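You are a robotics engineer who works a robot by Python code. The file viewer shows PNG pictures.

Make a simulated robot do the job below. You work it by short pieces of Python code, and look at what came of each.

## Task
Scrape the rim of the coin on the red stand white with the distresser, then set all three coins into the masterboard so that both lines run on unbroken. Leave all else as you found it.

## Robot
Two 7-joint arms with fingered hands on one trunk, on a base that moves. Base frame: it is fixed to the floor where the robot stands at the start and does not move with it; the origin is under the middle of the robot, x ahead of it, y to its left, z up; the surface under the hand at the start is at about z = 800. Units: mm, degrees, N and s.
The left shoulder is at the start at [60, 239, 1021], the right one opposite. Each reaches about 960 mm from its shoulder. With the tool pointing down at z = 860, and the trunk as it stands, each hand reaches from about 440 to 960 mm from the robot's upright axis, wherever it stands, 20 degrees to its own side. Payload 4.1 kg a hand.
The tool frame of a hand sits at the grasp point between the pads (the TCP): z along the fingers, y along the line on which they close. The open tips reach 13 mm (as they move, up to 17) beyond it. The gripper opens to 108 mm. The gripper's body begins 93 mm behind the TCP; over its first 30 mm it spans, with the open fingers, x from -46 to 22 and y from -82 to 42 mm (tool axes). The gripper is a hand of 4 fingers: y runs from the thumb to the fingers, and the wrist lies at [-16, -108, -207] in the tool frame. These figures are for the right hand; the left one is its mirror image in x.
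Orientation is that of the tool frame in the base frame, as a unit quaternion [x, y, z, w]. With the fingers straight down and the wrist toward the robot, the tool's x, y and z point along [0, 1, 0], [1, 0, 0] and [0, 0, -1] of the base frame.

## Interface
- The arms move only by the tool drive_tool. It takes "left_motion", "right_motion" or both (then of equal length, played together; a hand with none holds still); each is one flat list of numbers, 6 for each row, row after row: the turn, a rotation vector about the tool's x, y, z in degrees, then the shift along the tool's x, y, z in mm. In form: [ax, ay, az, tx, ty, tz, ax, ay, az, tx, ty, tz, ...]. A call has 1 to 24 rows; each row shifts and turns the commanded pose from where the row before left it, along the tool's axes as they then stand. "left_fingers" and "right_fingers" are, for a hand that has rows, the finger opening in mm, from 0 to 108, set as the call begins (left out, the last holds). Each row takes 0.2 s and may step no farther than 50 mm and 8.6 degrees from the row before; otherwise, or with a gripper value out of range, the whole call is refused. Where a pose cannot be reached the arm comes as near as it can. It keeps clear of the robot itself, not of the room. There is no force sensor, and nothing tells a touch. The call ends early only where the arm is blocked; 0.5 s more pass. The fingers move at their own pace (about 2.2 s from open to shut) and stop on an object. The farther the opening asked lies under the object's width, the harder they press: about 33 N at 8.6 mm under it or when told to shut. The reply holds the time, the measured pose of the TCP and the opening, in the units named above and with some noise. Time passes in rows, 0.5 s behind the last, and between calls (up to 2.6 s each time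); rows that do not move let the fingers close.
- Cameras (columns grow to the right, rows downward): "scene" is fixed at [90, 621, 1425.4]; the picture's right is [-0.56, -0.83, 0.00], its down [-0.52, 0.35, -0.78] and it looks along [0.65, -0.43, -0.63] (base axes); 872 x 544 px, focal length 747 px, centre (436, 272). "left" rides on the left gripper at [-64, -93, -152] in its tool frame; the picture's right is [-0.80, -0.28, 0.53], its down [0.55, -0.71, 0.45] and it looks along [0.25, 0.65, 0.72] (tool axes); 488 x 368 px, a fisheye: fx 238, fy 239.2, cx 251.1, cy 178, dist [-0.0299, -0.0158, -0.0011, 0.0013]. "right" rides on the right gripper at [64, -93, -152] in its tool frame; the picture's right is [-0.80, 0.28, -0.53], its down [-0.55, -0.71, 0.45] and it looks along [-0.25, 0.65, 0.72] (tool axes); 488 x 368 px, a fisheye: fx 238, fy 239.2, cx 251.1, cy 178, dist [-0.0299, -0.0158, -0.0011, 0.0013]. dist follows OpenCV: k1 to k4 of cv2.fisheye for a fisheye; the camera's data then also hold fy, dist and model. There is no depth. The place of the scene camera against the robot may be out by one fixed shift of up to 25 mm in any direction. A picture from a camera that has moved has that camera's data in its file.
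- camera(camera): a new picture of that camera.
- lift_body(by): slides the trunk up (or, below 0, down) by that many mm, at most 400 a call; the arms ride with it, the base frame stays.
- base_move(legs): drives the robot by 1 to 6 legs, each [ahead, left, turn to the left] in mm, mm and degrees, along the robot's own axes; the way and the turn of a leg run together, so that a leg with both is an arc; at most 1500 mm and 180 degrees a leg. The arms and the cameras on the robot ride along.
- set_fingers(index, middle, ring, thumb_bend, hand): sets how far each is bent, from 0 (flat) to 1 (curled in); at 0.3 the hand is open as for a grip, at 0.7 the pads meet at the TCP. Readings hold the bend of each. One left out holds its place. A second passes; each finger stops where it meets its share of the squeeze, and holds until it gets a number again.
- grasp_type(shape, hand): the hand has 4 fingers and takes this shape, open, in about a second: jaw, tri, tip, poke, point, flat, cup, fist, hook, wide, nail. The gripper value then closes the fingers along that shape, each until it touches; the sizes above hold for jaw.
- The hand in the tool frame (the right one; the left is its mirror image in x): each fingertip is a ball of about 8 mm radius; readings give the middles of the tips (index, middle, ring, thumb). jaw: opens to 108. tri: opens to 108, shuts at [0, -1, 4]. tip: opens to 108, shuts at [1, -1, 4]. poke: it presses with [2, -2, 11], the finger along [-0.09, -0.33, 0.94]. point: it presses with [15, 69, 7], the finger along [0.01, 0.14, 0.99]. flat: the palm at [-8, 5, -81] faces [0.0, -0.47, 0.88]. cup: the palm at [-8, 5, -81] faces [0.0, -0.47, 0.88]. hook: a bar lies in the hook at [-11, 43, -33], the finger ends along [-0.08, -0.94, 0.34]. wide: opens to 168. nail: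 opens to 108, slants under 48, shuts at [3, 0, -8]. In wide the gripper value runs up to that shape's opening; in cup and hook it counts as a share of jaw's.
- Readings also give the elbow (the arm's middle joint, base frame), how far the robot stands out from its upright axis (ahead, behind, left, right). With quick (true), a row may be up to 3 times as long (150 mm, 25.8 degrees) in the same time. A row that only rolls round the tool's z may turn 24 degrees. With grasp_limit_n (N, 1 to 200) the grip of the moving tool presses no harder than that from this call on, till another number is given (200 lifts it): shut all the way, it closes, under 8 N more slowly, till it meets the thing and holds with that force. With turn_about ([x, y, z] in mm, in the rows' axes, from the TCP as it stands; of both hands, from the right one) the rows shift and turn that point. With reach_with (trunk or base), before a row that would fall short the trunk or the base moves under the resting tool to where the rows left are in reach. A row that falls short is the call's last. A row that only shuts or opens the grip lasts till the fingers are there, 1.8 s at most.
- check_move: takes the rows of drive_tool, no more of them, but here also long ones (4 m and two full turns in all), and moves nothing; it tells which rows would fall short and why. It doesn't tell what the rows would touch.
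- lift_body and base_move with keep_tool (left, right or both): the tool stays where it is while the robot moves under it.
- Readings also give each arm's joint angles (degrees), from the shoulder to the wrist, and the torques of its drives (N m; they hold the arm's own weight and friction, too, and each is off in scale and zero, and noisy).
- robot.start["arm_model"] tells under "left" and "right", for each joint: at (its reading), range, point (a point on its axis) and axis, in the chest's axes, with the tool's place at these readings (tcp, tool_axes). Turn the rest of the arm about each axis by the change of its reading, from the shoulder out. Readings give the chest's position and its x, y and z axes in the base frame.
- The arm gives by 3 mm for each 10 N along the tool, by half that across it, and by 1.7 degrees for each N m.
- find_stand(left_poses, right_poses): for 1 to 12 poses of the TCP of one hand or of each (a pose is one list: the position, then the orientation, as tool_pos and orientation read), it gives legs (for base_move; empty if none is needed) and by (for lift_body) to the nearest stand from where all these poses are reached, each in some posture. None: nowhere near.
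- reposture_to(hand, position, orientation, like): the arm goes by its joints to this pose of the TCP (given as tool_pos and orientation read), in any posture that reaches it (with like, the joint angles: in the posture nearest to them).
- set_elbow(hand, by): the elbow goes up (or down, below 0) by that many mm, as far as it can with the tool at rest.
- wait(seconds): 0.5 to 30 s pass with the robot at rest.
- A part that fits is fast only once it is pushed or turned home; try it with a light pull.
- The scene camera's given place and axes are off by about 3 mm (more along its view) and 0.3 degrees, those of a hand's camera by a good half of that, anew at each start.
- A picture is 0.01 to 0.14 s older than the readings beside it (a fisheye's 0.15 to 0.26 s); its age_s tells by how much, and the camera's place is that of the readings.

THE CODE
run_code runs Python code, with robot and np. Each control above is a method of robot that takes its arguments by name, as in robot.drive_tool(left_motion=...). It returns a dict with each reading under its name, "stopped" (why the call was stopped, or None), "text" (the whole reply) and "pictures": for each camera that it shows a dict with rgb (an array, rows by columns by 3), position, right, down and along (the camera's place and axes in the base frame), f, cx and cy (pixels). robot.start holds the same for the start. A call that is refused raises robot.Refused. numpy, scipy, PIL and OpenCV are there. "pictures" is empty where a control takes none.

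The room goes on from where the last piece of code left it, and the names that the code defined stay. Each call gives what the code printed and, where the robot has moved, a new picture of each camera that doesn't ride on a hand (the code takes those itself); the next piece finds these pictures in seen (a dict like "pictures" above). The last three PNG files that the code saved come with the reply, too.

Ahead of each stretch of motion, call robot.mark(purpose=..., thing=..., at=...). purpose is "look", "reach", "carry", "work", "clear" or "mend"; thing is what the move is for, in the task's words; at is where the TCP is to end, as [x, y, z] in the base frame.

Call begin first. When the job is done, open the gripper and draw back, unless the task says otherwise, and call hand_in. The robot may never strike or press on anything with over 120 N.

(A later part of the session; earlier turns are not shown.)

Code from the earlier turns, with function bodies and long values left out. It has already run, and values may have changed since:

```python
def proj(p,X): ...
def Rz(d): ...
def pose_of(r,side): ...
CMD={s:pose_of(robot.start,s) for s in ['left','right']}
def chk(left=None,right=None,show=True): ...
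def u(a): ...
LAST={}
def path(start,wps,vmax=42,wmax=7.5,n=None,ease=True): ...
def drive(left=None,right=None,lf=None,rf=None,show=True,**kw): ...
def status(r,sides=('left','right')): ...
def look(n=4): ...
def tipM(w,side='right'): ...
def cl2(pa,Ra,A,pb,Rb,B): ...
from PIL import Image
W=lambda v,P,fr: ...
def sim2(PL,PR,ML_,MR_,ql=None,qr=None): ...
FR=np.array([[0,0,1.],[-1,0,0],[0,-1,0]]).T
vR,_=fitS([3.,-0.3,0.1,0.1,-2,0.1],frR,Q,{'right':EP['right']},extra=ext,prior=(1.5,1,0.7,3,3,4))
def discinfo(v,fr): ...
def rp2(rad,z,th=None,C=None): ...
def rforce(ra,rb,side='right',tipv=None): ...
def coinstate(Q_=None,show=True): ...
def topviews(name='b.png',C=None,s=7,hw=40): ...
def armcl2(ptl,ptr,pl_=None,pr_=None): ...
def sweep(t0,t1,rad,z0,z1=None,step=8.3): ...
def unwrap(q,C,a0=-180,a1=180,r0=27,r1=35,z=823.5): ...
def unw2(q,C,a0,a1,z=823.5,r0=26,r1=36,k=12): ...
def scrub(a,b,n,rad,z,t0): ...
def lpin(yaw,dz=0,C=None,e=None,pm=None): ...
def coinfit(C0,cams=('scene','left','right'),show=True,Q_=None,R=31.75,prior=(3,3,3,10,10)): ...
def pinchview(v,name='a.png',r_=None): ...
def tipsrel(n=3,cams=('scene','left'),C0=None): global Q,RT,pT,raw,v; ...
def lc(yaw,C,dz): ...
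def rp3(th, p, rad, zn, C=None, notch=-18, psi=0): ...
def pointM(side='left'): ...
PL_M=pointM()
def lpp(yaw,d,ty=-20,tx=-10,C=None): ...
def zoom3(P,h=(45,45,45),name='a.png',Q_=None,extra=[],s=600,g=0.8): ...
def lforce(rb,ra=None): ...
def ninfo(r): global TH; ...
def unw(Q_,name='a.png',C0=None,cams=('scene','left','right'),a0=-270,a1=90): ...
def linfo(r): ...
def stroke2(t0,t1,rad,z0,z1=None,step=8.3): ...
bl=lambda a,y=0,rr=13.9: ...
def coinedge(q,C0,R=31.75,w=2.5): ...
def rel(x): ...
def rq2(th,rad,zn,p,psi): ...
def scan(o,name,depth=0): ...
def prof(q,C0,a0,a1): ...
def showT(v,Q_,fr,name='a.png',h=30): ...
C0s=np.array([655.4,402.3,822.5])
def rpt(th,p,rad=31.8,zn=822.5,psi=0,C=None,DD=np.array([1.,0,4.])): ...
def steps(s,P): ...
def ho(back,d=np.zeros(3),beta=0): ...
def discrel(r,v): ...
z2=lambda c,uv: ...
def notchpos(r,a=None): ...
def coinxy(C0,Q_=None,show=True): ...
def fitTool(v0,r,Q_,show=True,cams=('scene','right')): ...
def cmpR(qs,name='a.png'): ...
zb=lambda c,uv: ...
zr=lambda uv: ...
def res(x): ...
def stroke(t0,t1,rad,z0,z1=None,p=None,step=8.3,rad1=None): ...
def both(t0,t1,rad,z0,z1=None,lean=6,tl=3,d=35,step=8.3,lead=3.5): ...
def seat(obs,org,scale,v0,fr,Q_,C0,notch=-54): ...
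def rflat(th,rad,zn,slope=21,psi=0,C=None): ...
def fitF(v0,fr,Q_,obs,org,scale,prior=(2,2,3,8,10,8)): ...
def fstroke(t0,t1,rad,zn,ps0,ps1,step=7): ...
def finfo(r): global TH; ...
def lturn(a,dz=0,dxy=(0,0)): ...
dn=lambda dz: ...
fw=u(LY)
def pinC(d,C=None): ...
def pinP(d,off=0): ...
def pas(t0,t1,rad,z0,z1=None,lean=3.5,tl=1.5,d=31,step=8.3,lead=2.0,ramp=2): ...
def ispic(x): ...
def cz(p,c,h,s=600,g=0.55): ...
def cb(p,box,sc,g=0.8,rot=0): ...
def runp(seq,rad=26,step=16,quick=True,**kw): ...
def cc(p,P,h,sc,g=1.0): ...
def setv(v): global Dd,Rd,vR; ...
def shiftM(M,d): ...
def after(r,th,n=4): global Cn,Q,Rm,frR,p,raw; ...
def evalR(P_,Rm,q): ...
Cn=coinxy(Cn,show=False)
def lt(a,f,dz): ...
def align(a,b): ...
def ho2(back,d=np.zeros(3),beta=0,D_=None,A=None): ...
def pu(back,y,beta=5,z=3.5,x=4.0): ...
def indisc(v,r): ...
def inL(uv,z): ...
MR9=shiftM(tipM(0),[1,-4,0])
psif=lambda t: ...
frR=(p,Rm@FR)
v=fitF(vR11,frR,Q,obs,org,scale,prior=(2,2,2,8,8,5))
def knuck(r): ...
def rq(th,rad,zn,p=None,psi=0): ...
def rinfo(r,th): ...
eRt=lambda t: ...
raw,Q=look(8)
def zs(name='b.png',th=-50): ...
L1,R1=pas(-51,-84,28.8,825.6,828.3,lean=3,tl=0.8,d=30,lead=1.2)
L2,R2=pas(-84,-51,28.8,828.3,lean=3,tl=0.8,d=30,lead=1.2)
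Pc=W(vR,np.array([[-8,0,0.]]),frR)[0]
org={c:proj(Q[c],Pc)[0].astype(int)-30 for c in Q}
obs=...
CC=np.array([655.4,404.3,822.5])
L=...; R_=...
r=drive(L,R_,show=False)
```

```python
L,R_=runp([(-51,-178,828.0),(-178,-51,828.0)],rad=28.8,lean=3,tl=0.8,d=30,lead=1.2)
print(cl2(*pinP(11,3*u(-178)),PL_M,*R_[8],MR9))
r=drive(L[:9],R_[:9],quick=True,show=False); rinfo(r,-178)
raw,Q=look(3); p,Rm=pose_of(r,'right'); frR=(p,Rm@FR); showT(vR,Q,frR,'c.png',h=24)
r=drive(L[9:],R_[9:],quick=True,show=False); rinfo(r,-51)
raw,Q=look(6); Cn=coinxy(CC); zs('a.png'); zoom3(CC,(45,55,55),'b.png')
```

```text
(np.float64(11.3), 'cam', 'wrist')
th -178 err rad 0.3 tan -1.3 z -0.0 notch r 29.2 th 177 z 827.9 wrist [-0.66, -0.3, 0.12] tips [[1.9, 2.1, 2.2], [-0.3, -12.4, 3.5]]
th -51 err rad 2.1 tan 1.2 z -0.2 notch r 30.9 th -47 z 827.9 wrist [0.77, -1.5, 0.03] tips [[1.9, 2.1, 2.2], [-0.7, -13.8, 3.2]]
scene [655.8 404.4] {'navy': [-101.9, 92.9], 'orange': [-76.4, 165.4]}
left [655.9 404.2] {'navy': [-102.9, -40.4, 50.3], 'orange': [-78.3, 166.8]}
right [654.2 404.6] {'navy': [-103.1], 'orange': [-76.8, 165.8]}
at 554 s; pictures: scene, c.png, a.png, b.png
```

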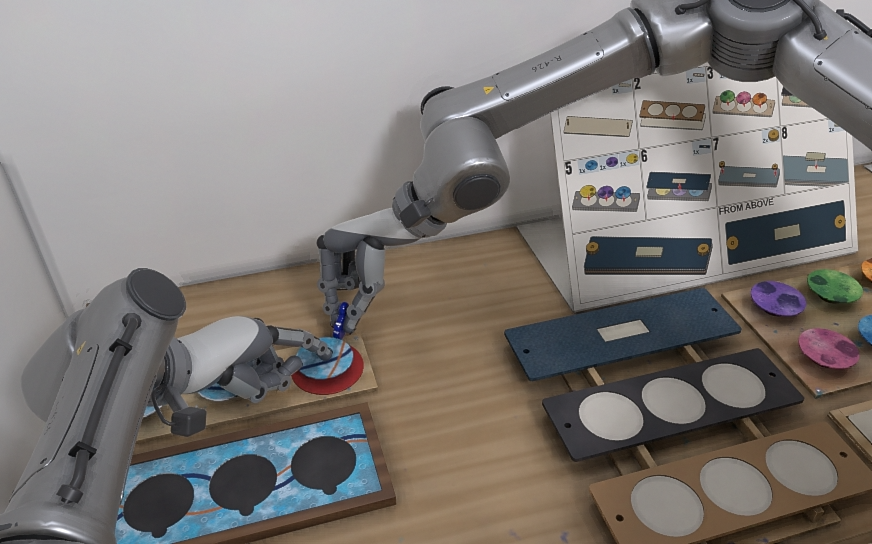

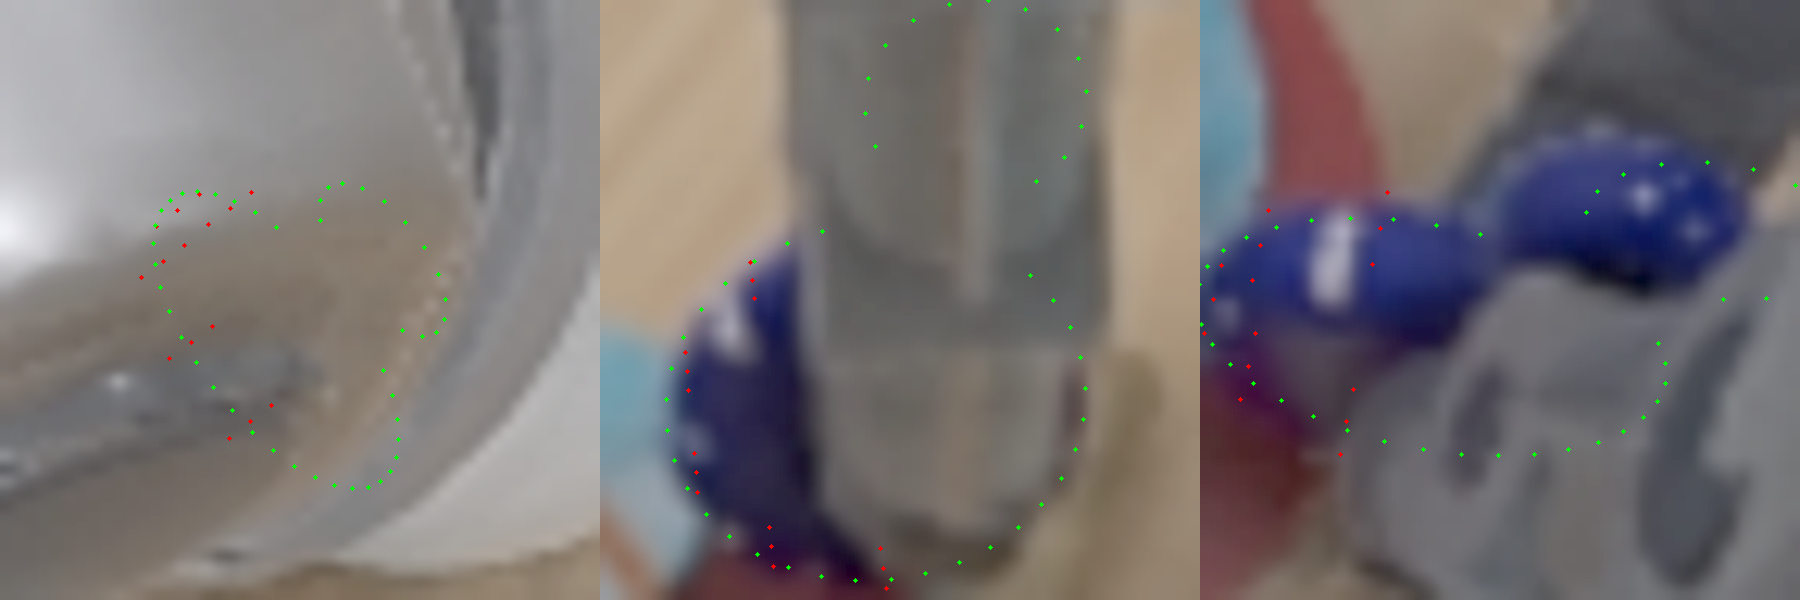

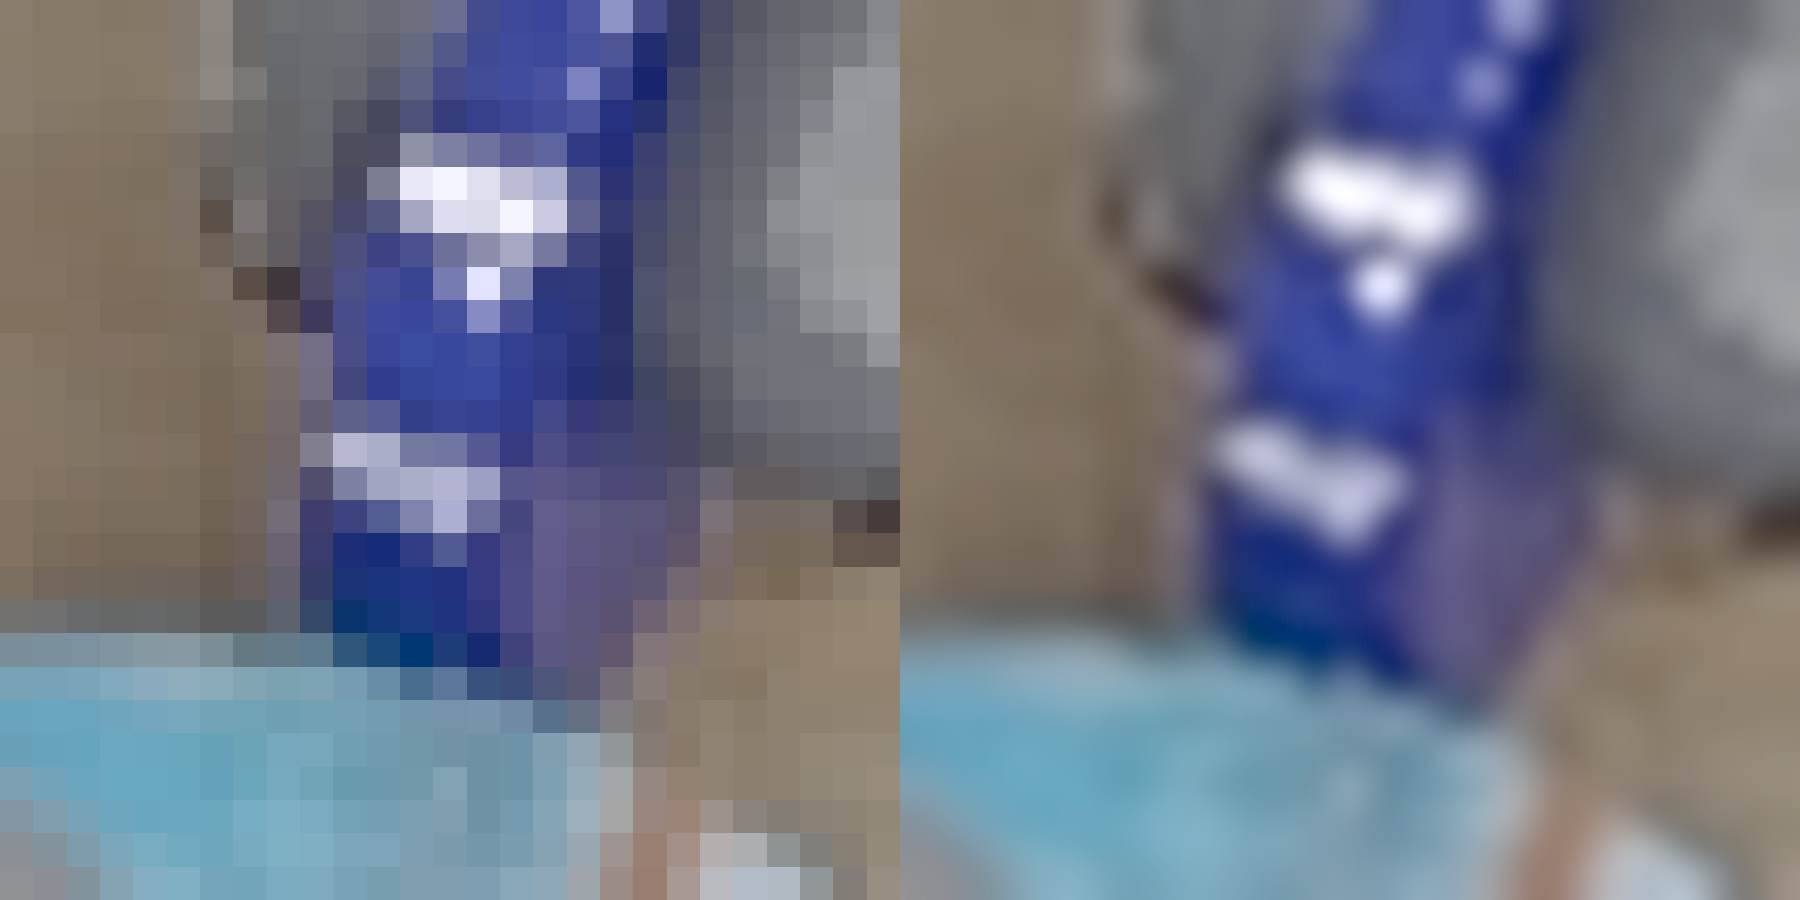

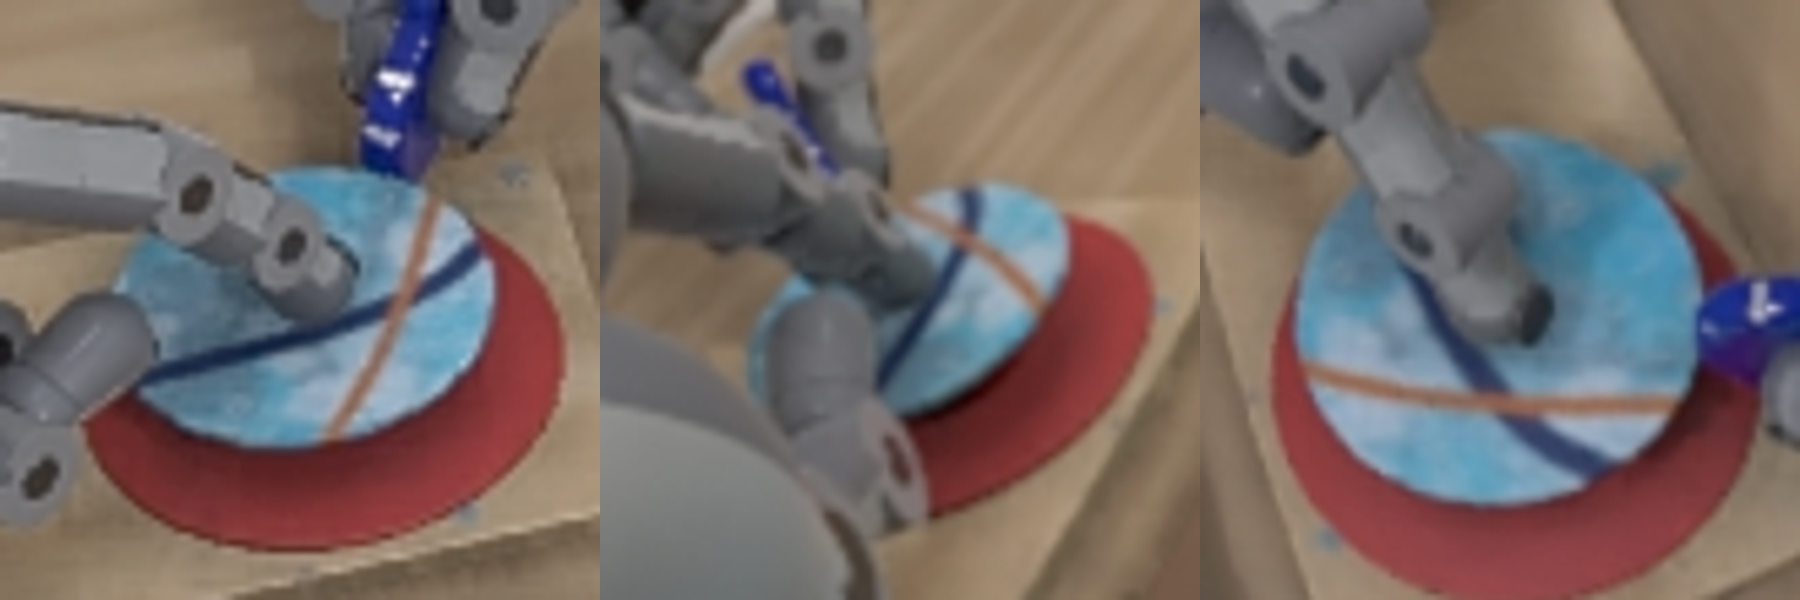

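```python
L,R_=runp([(-51,-178,828.0),(-178,-51,828.0)],rad=28.5,lean=3.5,tl=0.8,d=30,lead=1.2)
r=drive(L[:9],R_[:9],quick=True,show=False); rinfo(r,-178)
r=drive(L[9:],R_[9:],quick=True,show=False); rinfo(r,-51)
raw,Q=look(6); Cn=coinxy(CC); zs('a.png'); zoom3(CC,(45,55,55),'b.png'); linfo(r)
```

```text
th -178 err rad 0.4 tan 0.8 z 2.0 notch r 29.0 th -179 z 830.0 wrist [-0.51, 0.27, 0.16] tips [[1.9, 2.1, 2.2], [-0.7, -13.8, 3.2]]
th -51 err rad 2.2 tan -0.5 z 0.6 notch r 30.8 th -50 z 828.7 wrist [0.66, -1.33, 0.04] tips [[1.9, 2.1, 2.2], [0.5, -14.0, 4.6]]
scene [655.6 404.4] {'navy': [-101.4, 92.5], 'orange': [-76.0, 165.0]}
left [656.  404.2] {'navy': [-103.1, -40.5, 49.8], 'orange': [-78.2, 166.7]}
right [655.1 404.6] {'navy': [-103.0], 'orange': [-76.5, 165.9]}
   ball [654.  402.7 828.5] F [ -1.4  -1.4 -32.4] bend 0.27 tcp [636.8 467.2 807.2]
at 559 s; pictures: scene, a.png, b.png
```

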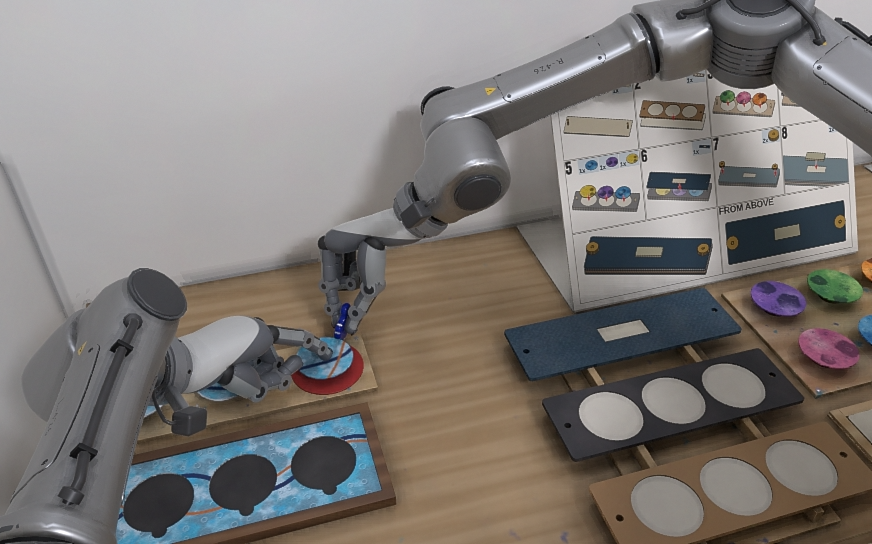

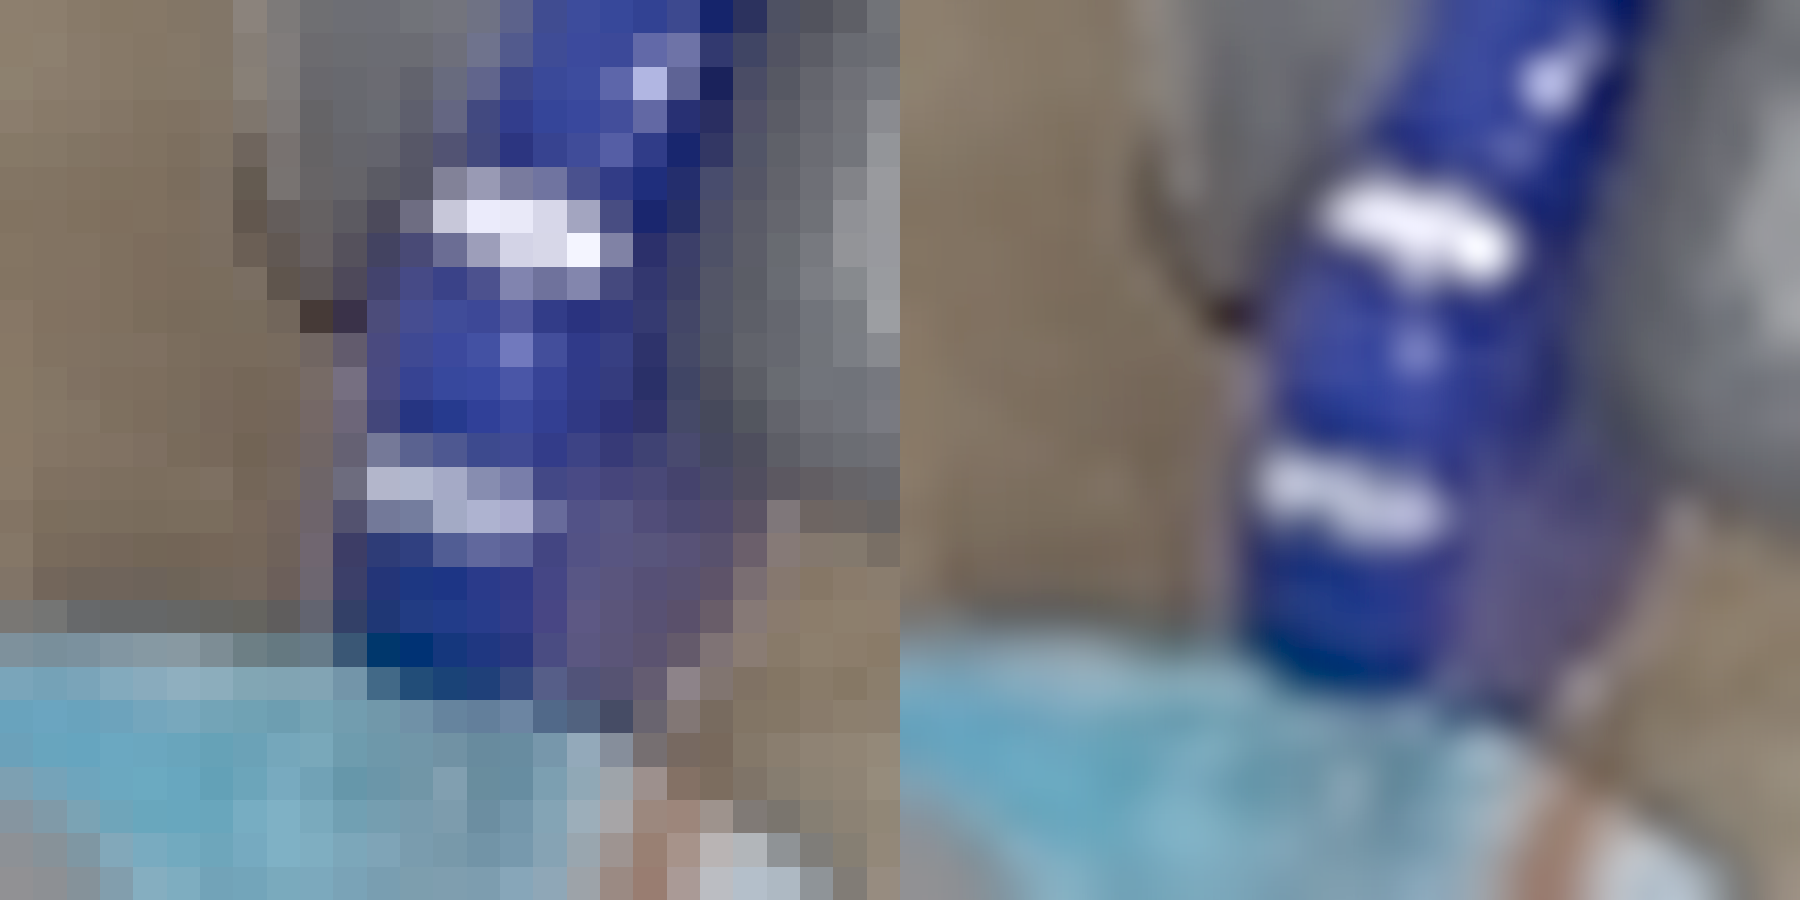

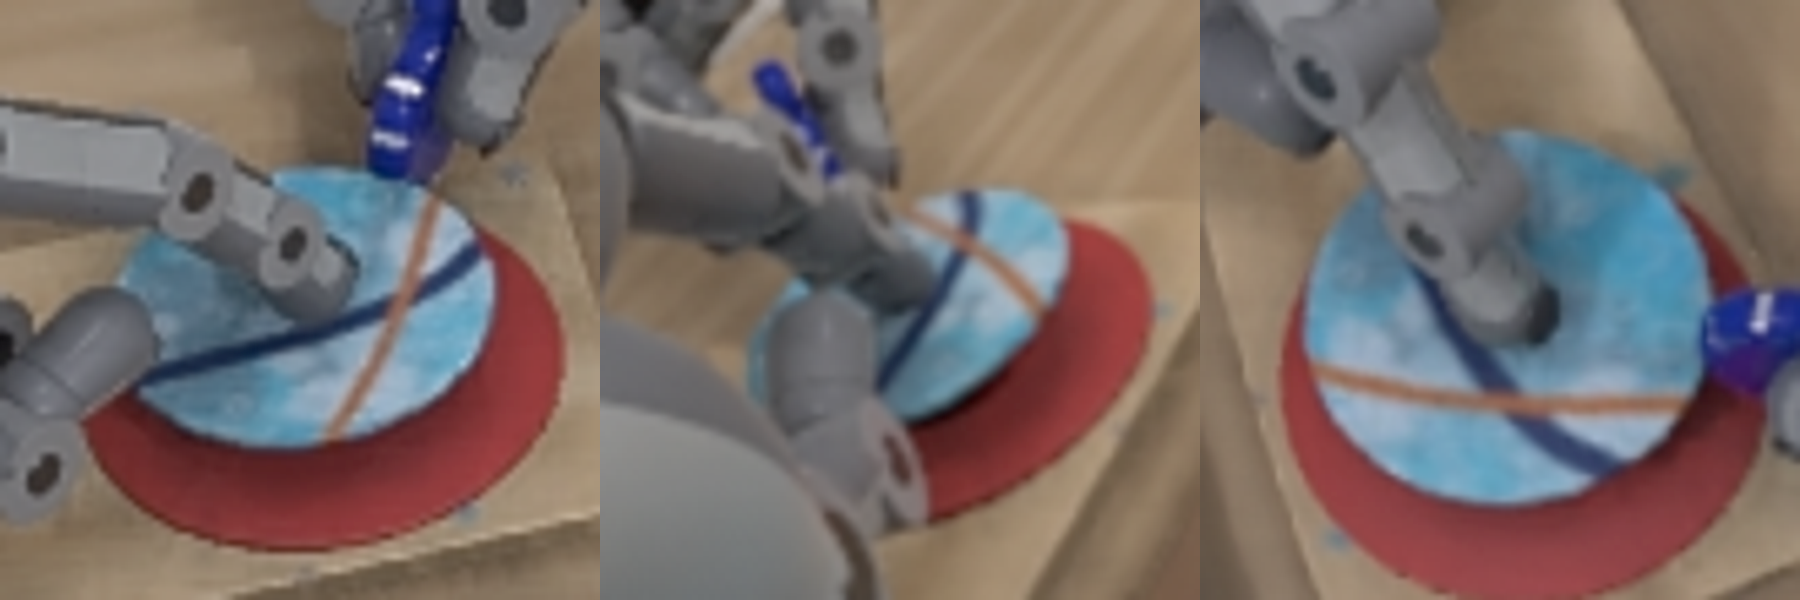

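```python
Rw_=rq(-90,108,852)
robot.mark(purpose='clear',thing='distresser, off the rim of the coin on the red stand',at=Rw_[0].round().tolist())
c0=CMD['right']; w1=(c0[0]+8*u(-51),c0[1])
Rr=[w1]+path(w1,[Rw_],vmax=20,wmax=5); print(len(Rr),steps('right',Rr),evalR(*Rw_,np.array(r['right_joint angles']))[1])
Ll=[CMD['left']]+[pinP(d,0.5*fw) for d in np.linspace(29,17,len(Rr)-1)]
r=drive(Ll,Rr,show=False); linfo(r); print(r['left_fingertips'][0])
r=drive(left=[pinP(d,1.0*fw) for d in (17,17,16.5,16,15,14,13,12,11,10)],grasp_limit_n=1,show=False); linfo(r); print(r['left_fingertips'][0])
raw,Q=look(2); Cn=coinxy(CC); print(Cn)
```

```text
11 (np.float64(4.3), np.float64(11.8)) e 0 m 34 hh 116.9 index thumb env 36.2 album card 175 wall 529 arms 451
   ball [655.6 402.9 828.8] F [ -1.6   4.8 -19.2] bend 0.3 tcp [637.7 465.1 813.2]
[-14.2, 65.0, 1.2]
   ball [656.6 404.7 828.4] F [  0.    2.3 -12.5] bend 0.3 tcp [638.  465.8 813.3]
[-13.4, 64.3, 0.3]
scene [655.5 404.6] {'navy': [-101.1, 12.3, 91.7], 'orange': [-75.9, 164.9]}
left [656.8 404.7] {'navy': [-103.0, -55.8, -42.7, -6.0, 102.3], 'orange': [-78.2, 166.6]}
right [655.7 404.7] {'navy': [-101.9, 93.3], 'orange': [-76.0, 165.4]}
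[655.7 404.7 822.5]
at 564 s; pictures: scene
```

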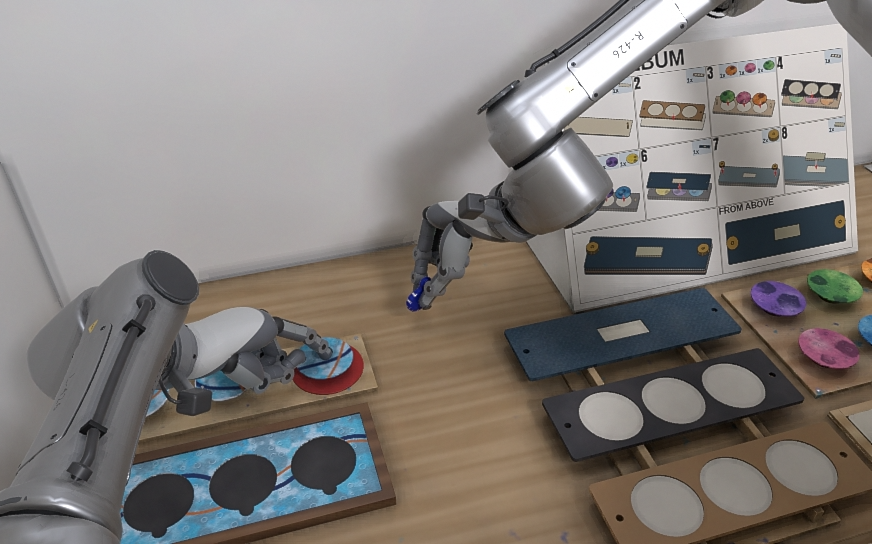

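```python
ds=[9,8,7,6,5,4,3,2,1,0,-1,-3,-7,-14,-24]
Ll=[pinP(d,(1.0+min(3.0,0.4*(i+1)))*fw) for i,d in enumerate(ds)]
robot.mark(purpose='clear',thing='coin on the red stand',at=Ll[-1][0].round().tolist())
r=drive(left=Ll,show=False); linfo(r); print(r['left_fingertips'][0])
raw,Q=look(3); Cn=coinxy(CC); print(Cn); zoom3(CC,(45,55,55),'b.png')
```

```text
ball [659.9 398.1 855.4] F [ 0.1 -0.6 -0.5] bend 0.28 tcp [640.6 463.2 841. ]
[-14.5, 67.9, 0.1]
scene [657.  402.3] {'navy': [-102.5, -28.9, 92.9], 'orange': [-76.9, 166.4]}
left [658.6 401.9] {'navy': [-102.3, -26.5, 92.3], 'orange': [-77.8, 166.4]}
right [658.  404.4] {'navy': [-101.8, 29.9, 62.4, 92.9], 'orange': [-75.5, 165.3]}
[658.  402.3 822.5]
at 568 s; pictures: scene, b.png
```

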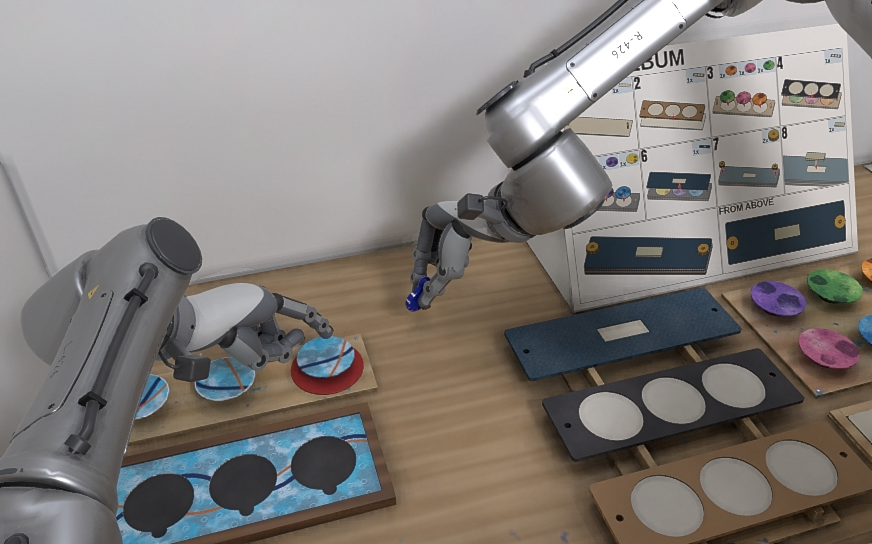

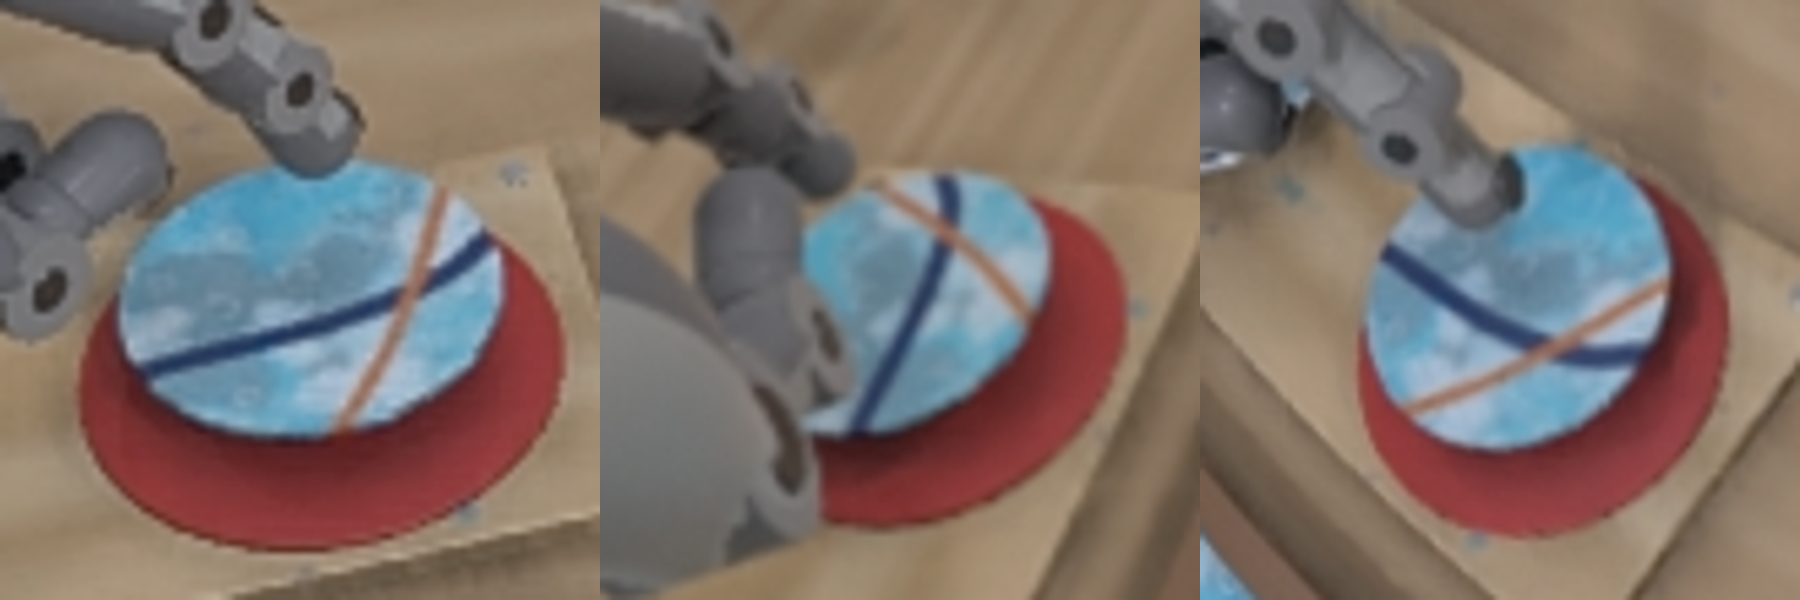

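```python
CC=np.array([657.5,402.5,822.5]); YW=-38; Cg=CC.copy()
robot.mark(purpose='reach',thing='coin on the red stand',at=lc(YW,Cg,-0.8)[0].round().tolist())
Ll=path(CMD['left'],[lc(YW,Cg,36)],vmax=30)
print(steps('left',Ll),cl2(*lc(YW,Cg,0),tipM(78,'left'),*CMD['right'],MR9),min(cl2(*lc(y,Cg,0),tipM(78,'left'),*CMD['right'],MR9)[0] for y in range(-160,-38,10)))
r=drive(left=Ll,show=False)
r=robot.grasp_type(shape='tip',hand='left'); LAST['r']=r
r=drive(left=[lc(YW,Cg,dz) for dz in (33,28,22,15,9,4,1,-0.8)],lf=75,grasp_limit_n=4)
tipsrel(3,('scene','left','right')); pinchview(v)
```

```text
(np.float64(6.6), np.float64(16.5)) (np.float64(79.5), 'index', 'index') 54.8
t 572.5 stopped None chest [41.3, 136.0, 1016.8]
left [657.6 400.  825.6] err [ 1.2 -0.4  0.3] rot [-0.1 -0.   0.1] w 79.1 tips [[0.2, 44.9, 5.3], [8.6, -4.4, -50.5], [26.8, -8.0, -60.3], [5.5, -46.0, 2.7]] bend [0.42, 0.93, 0.95, 0.4] 
   q [96.1, 63.4, -100.7, 112.9, 81.1, -30.5, 26.7] tau [21.8, 6.15, 12.46, -2.09, -0.95, 0.51, 0.17]
coin top centre [657.3 401.9 823.1] tilt [ 0.2 -0.9] n [22, 70, 92] med 0.2
coin in left frame [ 1.2 -1.4  3.8] TCP cam [657.7 400.2 825.9] read [657.6 400.  825.6]
index above mid-plane: cam -0.9 read -1.2 radial 46.3
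thumb above mid-plane: cam 0.4 read 0.1 radial 44.8
at 572 s; pictures: scene, a.png
```

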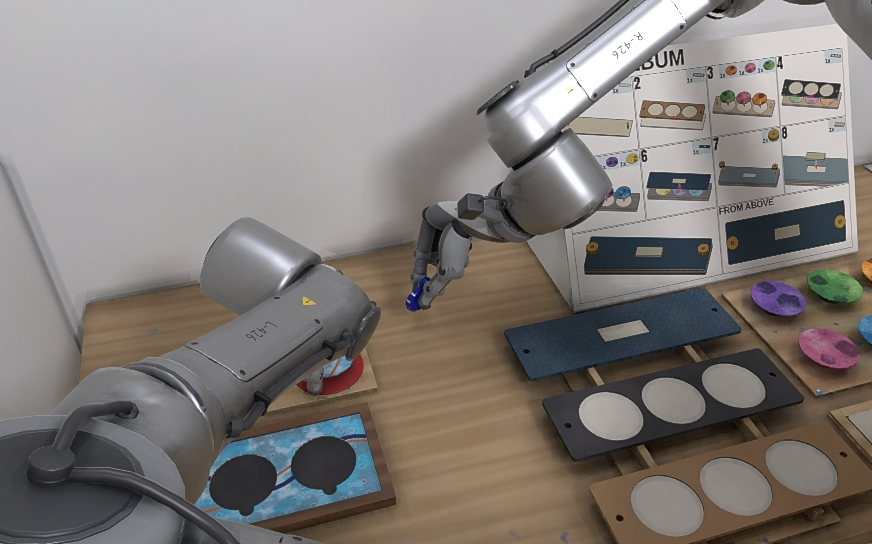

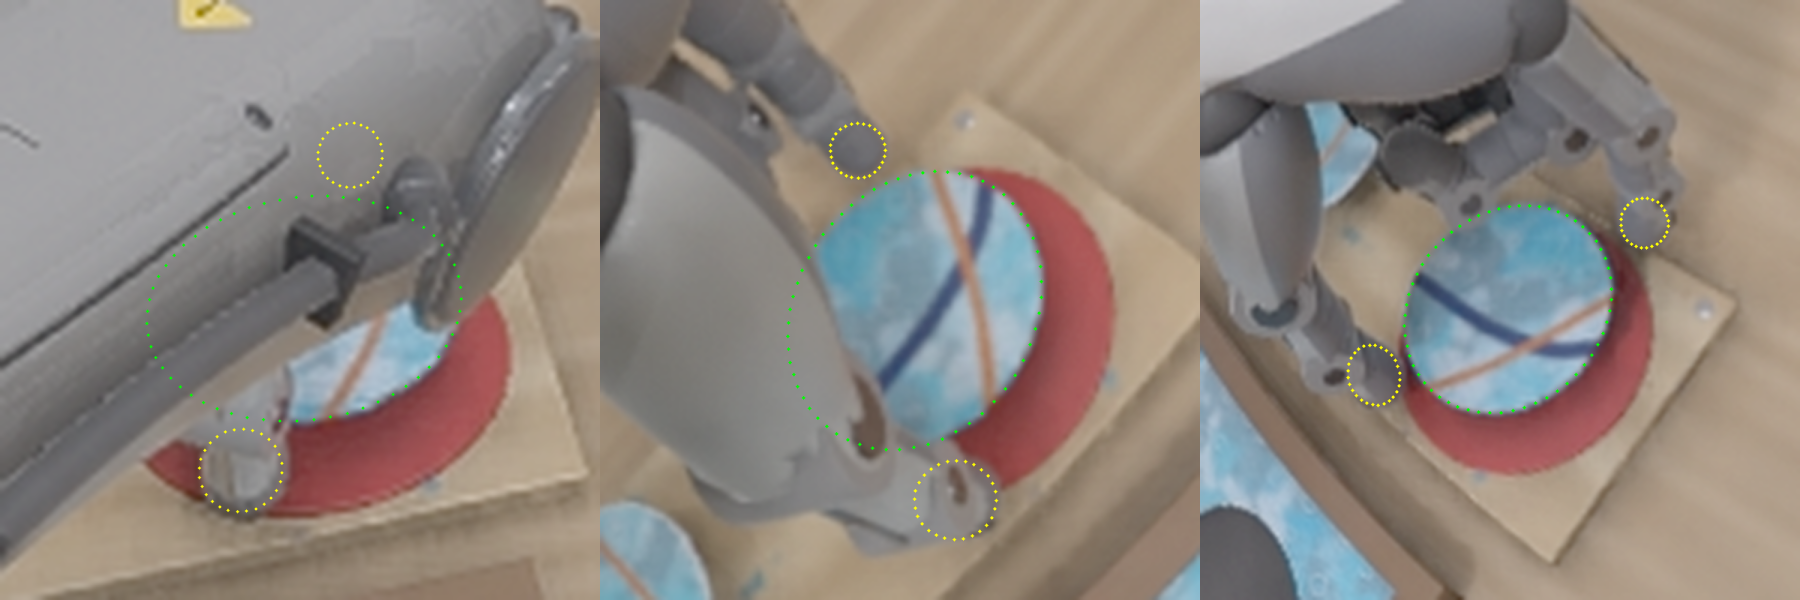

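```python
r=drive(left=[CMD['left']]*6,lf=55,grasp_limit_n=4)
tipsrel(2,('scene','left','right'),C0=Cg+[0,0,1])
pL,RL=CMD['left']; cL=np.array([1.3,-0.8,3.8]); Cc0=pL+RL@cL; Ct=np.array([C0s[0]+0.3,C0s[1]-0.8,Cc0[2]])
angs=np.cumsum([2,5]+[7.7]*14+[4.6,2]); 
Ll=[lt(0,0,1.5),lt(0,0.1,3.0)]+[lt(-a,min(1,0.1+a/35),3.5) for a in angs]
_=chk(left=Ll)
```

```text
t 574.8 stopped None chest [41.3, 136.0, 1016.8]
left [657.5 400.  825.6] err [ 1.1 -0.4  0.3] rot [-0.1 -0.   0.1] w 61.1 tips [[0.0, 33.3, 3.9], [8.7, -3.8, -59.0], [27.8, -7.0, -66.8], [4.1, -40.9, 2.7]] bend [0.5, 0.98, 0.99, 0.45] 
   q [96.1, 63.4, -100.7, 112.9, 81.1, -30.5, 26.7] tau [22.58, 5.31, 11.93, -2.08, -0.82, 0.61, 0.05]
coin top centre [656.2 401.8 824.5] tilt [1.2 0.5] n [22, 66, 89] med 0.19
coin in left frame [ 0.3 -2.2  2.2] TCP cam [657.7 400.2 825.8] read [657.5 400.  825.6]
index above mid-plane: cam -0.1 read -0.3 radial 35.6
thumb above mid-plane: cam -2.2 read -2.4 radial 38.9
every row is in reach
left fingertips at the last pose, as now bent (base frame): [[623.0, 392.0, 826.0], [663.0, 396.0, 888.0], [673.0, 381.0, 896.0], [695.0, 413.0, 826.0]]
at 575 s; pictures: scene
```

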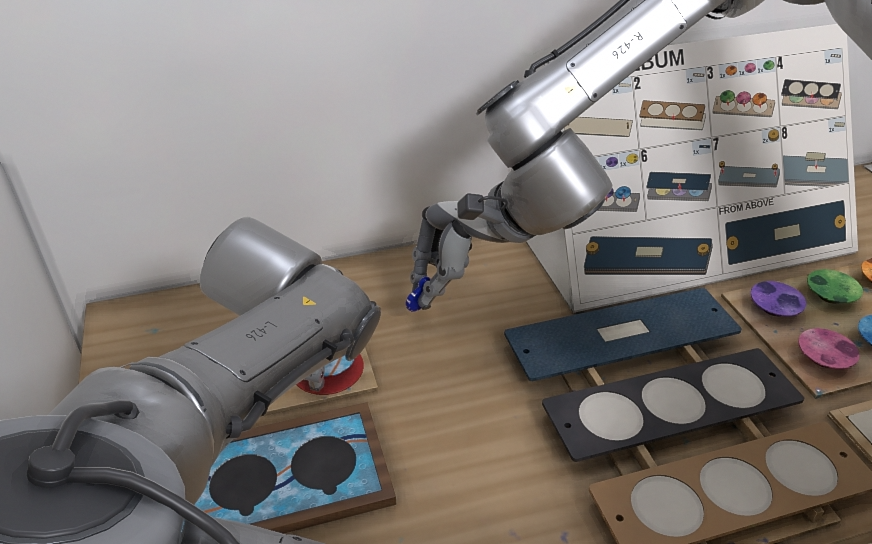

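```python
robot.mark(purpose='work',thing='coin on the red stand, turned to bring fresh rim to the distresser',at=Ll[-1][0].round().tolist())
r=drive(left=Ll)
tipsrel(3,('left','right'),C0=np.r_[C0s[:2],826]); pinchview(v)
```

```text
t 580.0 stopped None chest [41.3, 136.5, 1019.0]
left [654.7 401.4 829.8] err [ 0.1 -1.1  1. ] rot [-0.3  0.   0.2] w 61.0 tips [[0.0, 33.3, 3.9], [8.7, -3.8, -59.0], [27.8, -7.0, -66.8], [4.4, -40.1, 3.2]] bend [0.5, 0.98, 0.99, 0.45] 
   q [89.7, 32.2, -75.1, 57.7, 126.4, -112.7, -121.5] tau [27.44, 8.0, 9.99, -0.46, 0.0, -0.57, 0.09]
coin top centre [658.8 403.4 830.5] tilt [ 1.4 -2.1] n [59, 40] med 0.21
coin in left frame [-0.1 -3.3  0.2] TCP cam [655.8 402.1 829.7] read [654.7 401.4 829.8]
index above mid-plane: cam -1.3 read -1.1 radial 36.8
thumb above mid-plane: cam -5.4 read -5.3 radial 37.2
at 580 s; pictures: scene, a.png
```

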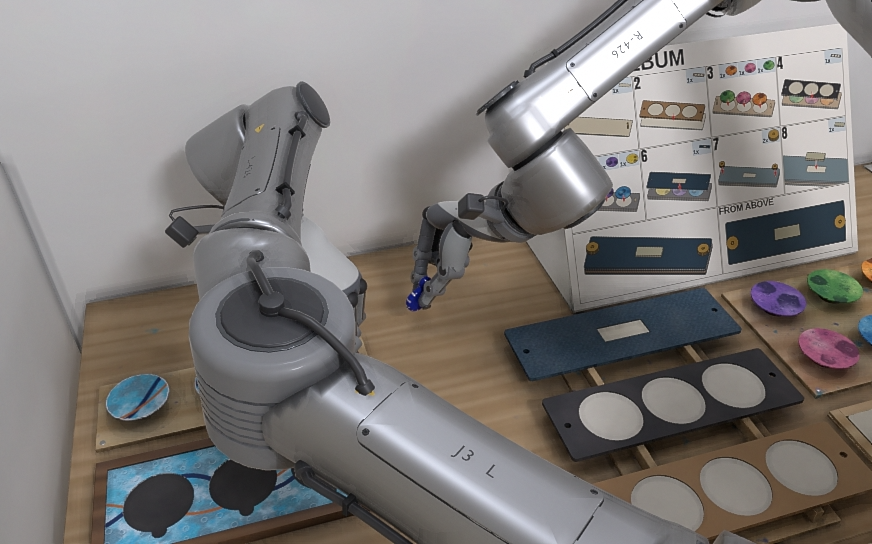

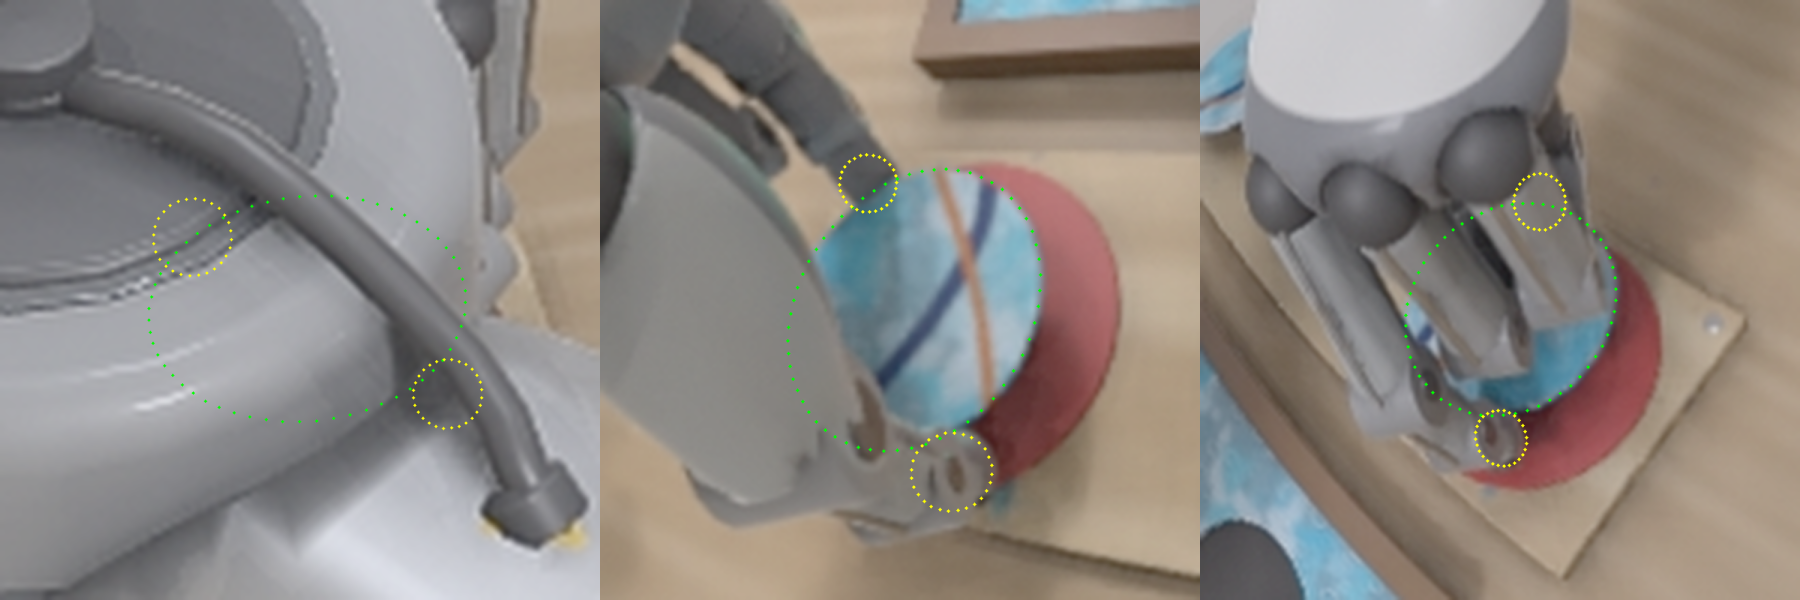

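```python
pL,RL=CMD['left']
robot.mark(purpose='carry',thing='coin on the red stand',at=(pL+[0,0,-4]).round().tolist())
r=drive(left=[(pL+[-0.4,0,-2.0],RL),(pL+[-0.8,0,-4.0],RL)],show=False); print(r['left_tool_pos'])
pL,RL=CMD['left']
r=drive(left=[(pL,RL)]*3,lf=78,show=False); print(r['left_gripper_width'])
CC=np.array([655.4,402.0,822.5])
Ll=[(pL+[0,0,6],RL),(pL+[0,0,18],RL)]+path((pL+[0,0,18],RL),[lc(-150,CC,34),lc(-100,CC+[-5,20,0],42),pinP(-45)],wmax=8.0)
Rw2=rq(-56,52,836,psi=-3); Rr=[CMD['right']]*(len(Ll)-7)+path(CMD['right'],[Rw2],n=7)
print(len(Ll),steps('left',Ll),steps('right',Rr))
_=sim2(Ll[::2]+[Ll[-1]],Rr[::2]+[Rr[-1]],tipM(78,'left'),MR9)
```

```text
[655.3, 401.8, 825.3]
76.9
17 (np.float64(7.5), np.float64(12.0)) (np.float64(6.0), np.float64(15.5))
0 e 0 0 m 3 36 hh 73.1 curl thumb env 5.1 coinR 36.2 album card 173 tab 220 wall 233 arms 292
1 e 0 0 m 3 36 hh 75.3 curl thumb env 16.7 coinR 36.2 album card 173 tab 238 wall 229 arms 297
2 e 0 0 m 9 36 hh 79.0 curl thumb env 29.0 coinR 36.2 album card 173 tab 252 wall 207 arms 319
3 e 0 0 m 18 36 hh 78.5 index thumb env 33.5 coinR 36.2 album card 173 tab 255 wall 186 arms 343
4 e 0 0 m 26 36 hh 76.1 index thumb env 34.2 coinR 36.2 album card 173 tab 257 wall 168 arms 362
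5 e 0 0 m 25 36 hh 76.5 index thumb env 34.5 coinR 36.6 album card 169 tab 257 wall 152 arms 373
6 e 0 0 m 23 35 hh 75.0 index thumb env 32.9 coinM 36.8 table card 145 tab 246 wall 132 arms 387
7 e 0 0 m 21 34 hh 80.2 index thumb env 33.8 frame 30.2 plank card 116 tab 233 wall 108 arms 403
8 e 0 0 m 20 38 hh 84.9 index thumb env 28.7 frame 24.5 plank card 95 tab 226 wall 98 arms 414
9 e 0 0 m 20 38 hh 84.9 index thumb env 28.7 frame 24.5 plank card 95 tab 226 wall 98 arms 414
at 583 s; pictures: scene
```

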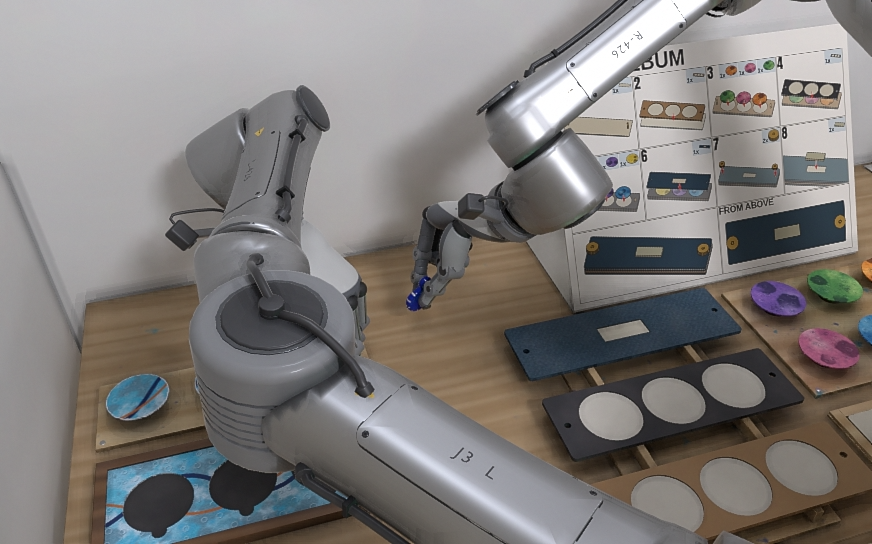

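```python
Rw2=rq(-62,50,836,psi=-3); Rr=[CMD['right']]*(len(Ll)-7)+path(CMD['right'],[Rw2],n=7)
robot.mark(purpose='reach',thing='coin on the red stand, to hold it down',at=pinP(30)[0].round().tolist())
r=drive(left=Ll,right=Rr,show=False)
r=robot.grasp_type(shape='point',hand='left'); LAST['r']=r
r=drive(left=[pinP(d) for d in (-38,-28,-18,-10,-6)],grasp_limit_n=200); status(r,['right']); linfo(r); rLfree=r; rRfree=r
raw,Q=look(4); p,Rm=pose_of(r,'right'); frR=(p,Rm@FR); showT(vR,Q,frR,'a.png'); zoom3(CC,(45,55,55),'b.png'); print(coinxy(CC))
```

```text
t 590.6 stopped None chest [41.8, 136.2, 1019.0]
left [637.6 466.6 822.8] err [ 2.1 -0.4  0.2] rot [-0.3 -0.2 -0.1] w 0.1 tips [[-14.6, 68.5, -0.5], [10.1, -8.3, -61.5], [26.8, -11.7, -67.8], [-11.1, 34.1, -29.1]] bend [0.27, 0.99, 1.0, 0.98] 
   q [84.8, 66.3, -84.1, 90.8, 141.3, -49.9, -48.9] tau [23.72, 8.89, 12.33, -1.43, 0.09, 0.32, 0.09]
t 590.6 stopped None chest [41.8, 136.2, 1019.0]
right [694.  337.4 839.6] err [-2.3  1.9  2. ] rot [-0.1  0.   0.1] w 0.1 tips [[3.5, 2.2, 2.6], [-9.0, -2.6, -63.1], [-26.4, -4.3, -70.1], [0.5, -14.0, 4.6]] bend [0.71, 1.0, 1.0, 0.67] 
   q [109.1, 38.5, -110.0, 85.5, -96.1, 27.9, -93.5] tau [31.75, 5.87, 6.08, -3.57, 0.5, -0.96, -0.05]
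   ball [657.1 401.1 838. ] F [-0.3  0.5  0.5] bend 0.27 tcp [637.6 466.6 822.8]
scene [657.  402.8] {'navy': [-26.7, 0.7, 60.9, 135.0], 'orange': [-26.2, 162.2]}
left [657.8 403.5] {'navy': [-50.2, 12.8, 101.1, 136.1], 'orange': [101.2, 162.7]}
right [657.2 402.9] {'navy': [-26.9, 52.2, 92.2, 134.7], 'orange': [45.9, 161.4]}
[657.2 402.9 822.5]
at 591 s; pictures: scene, a.png, b.png
```

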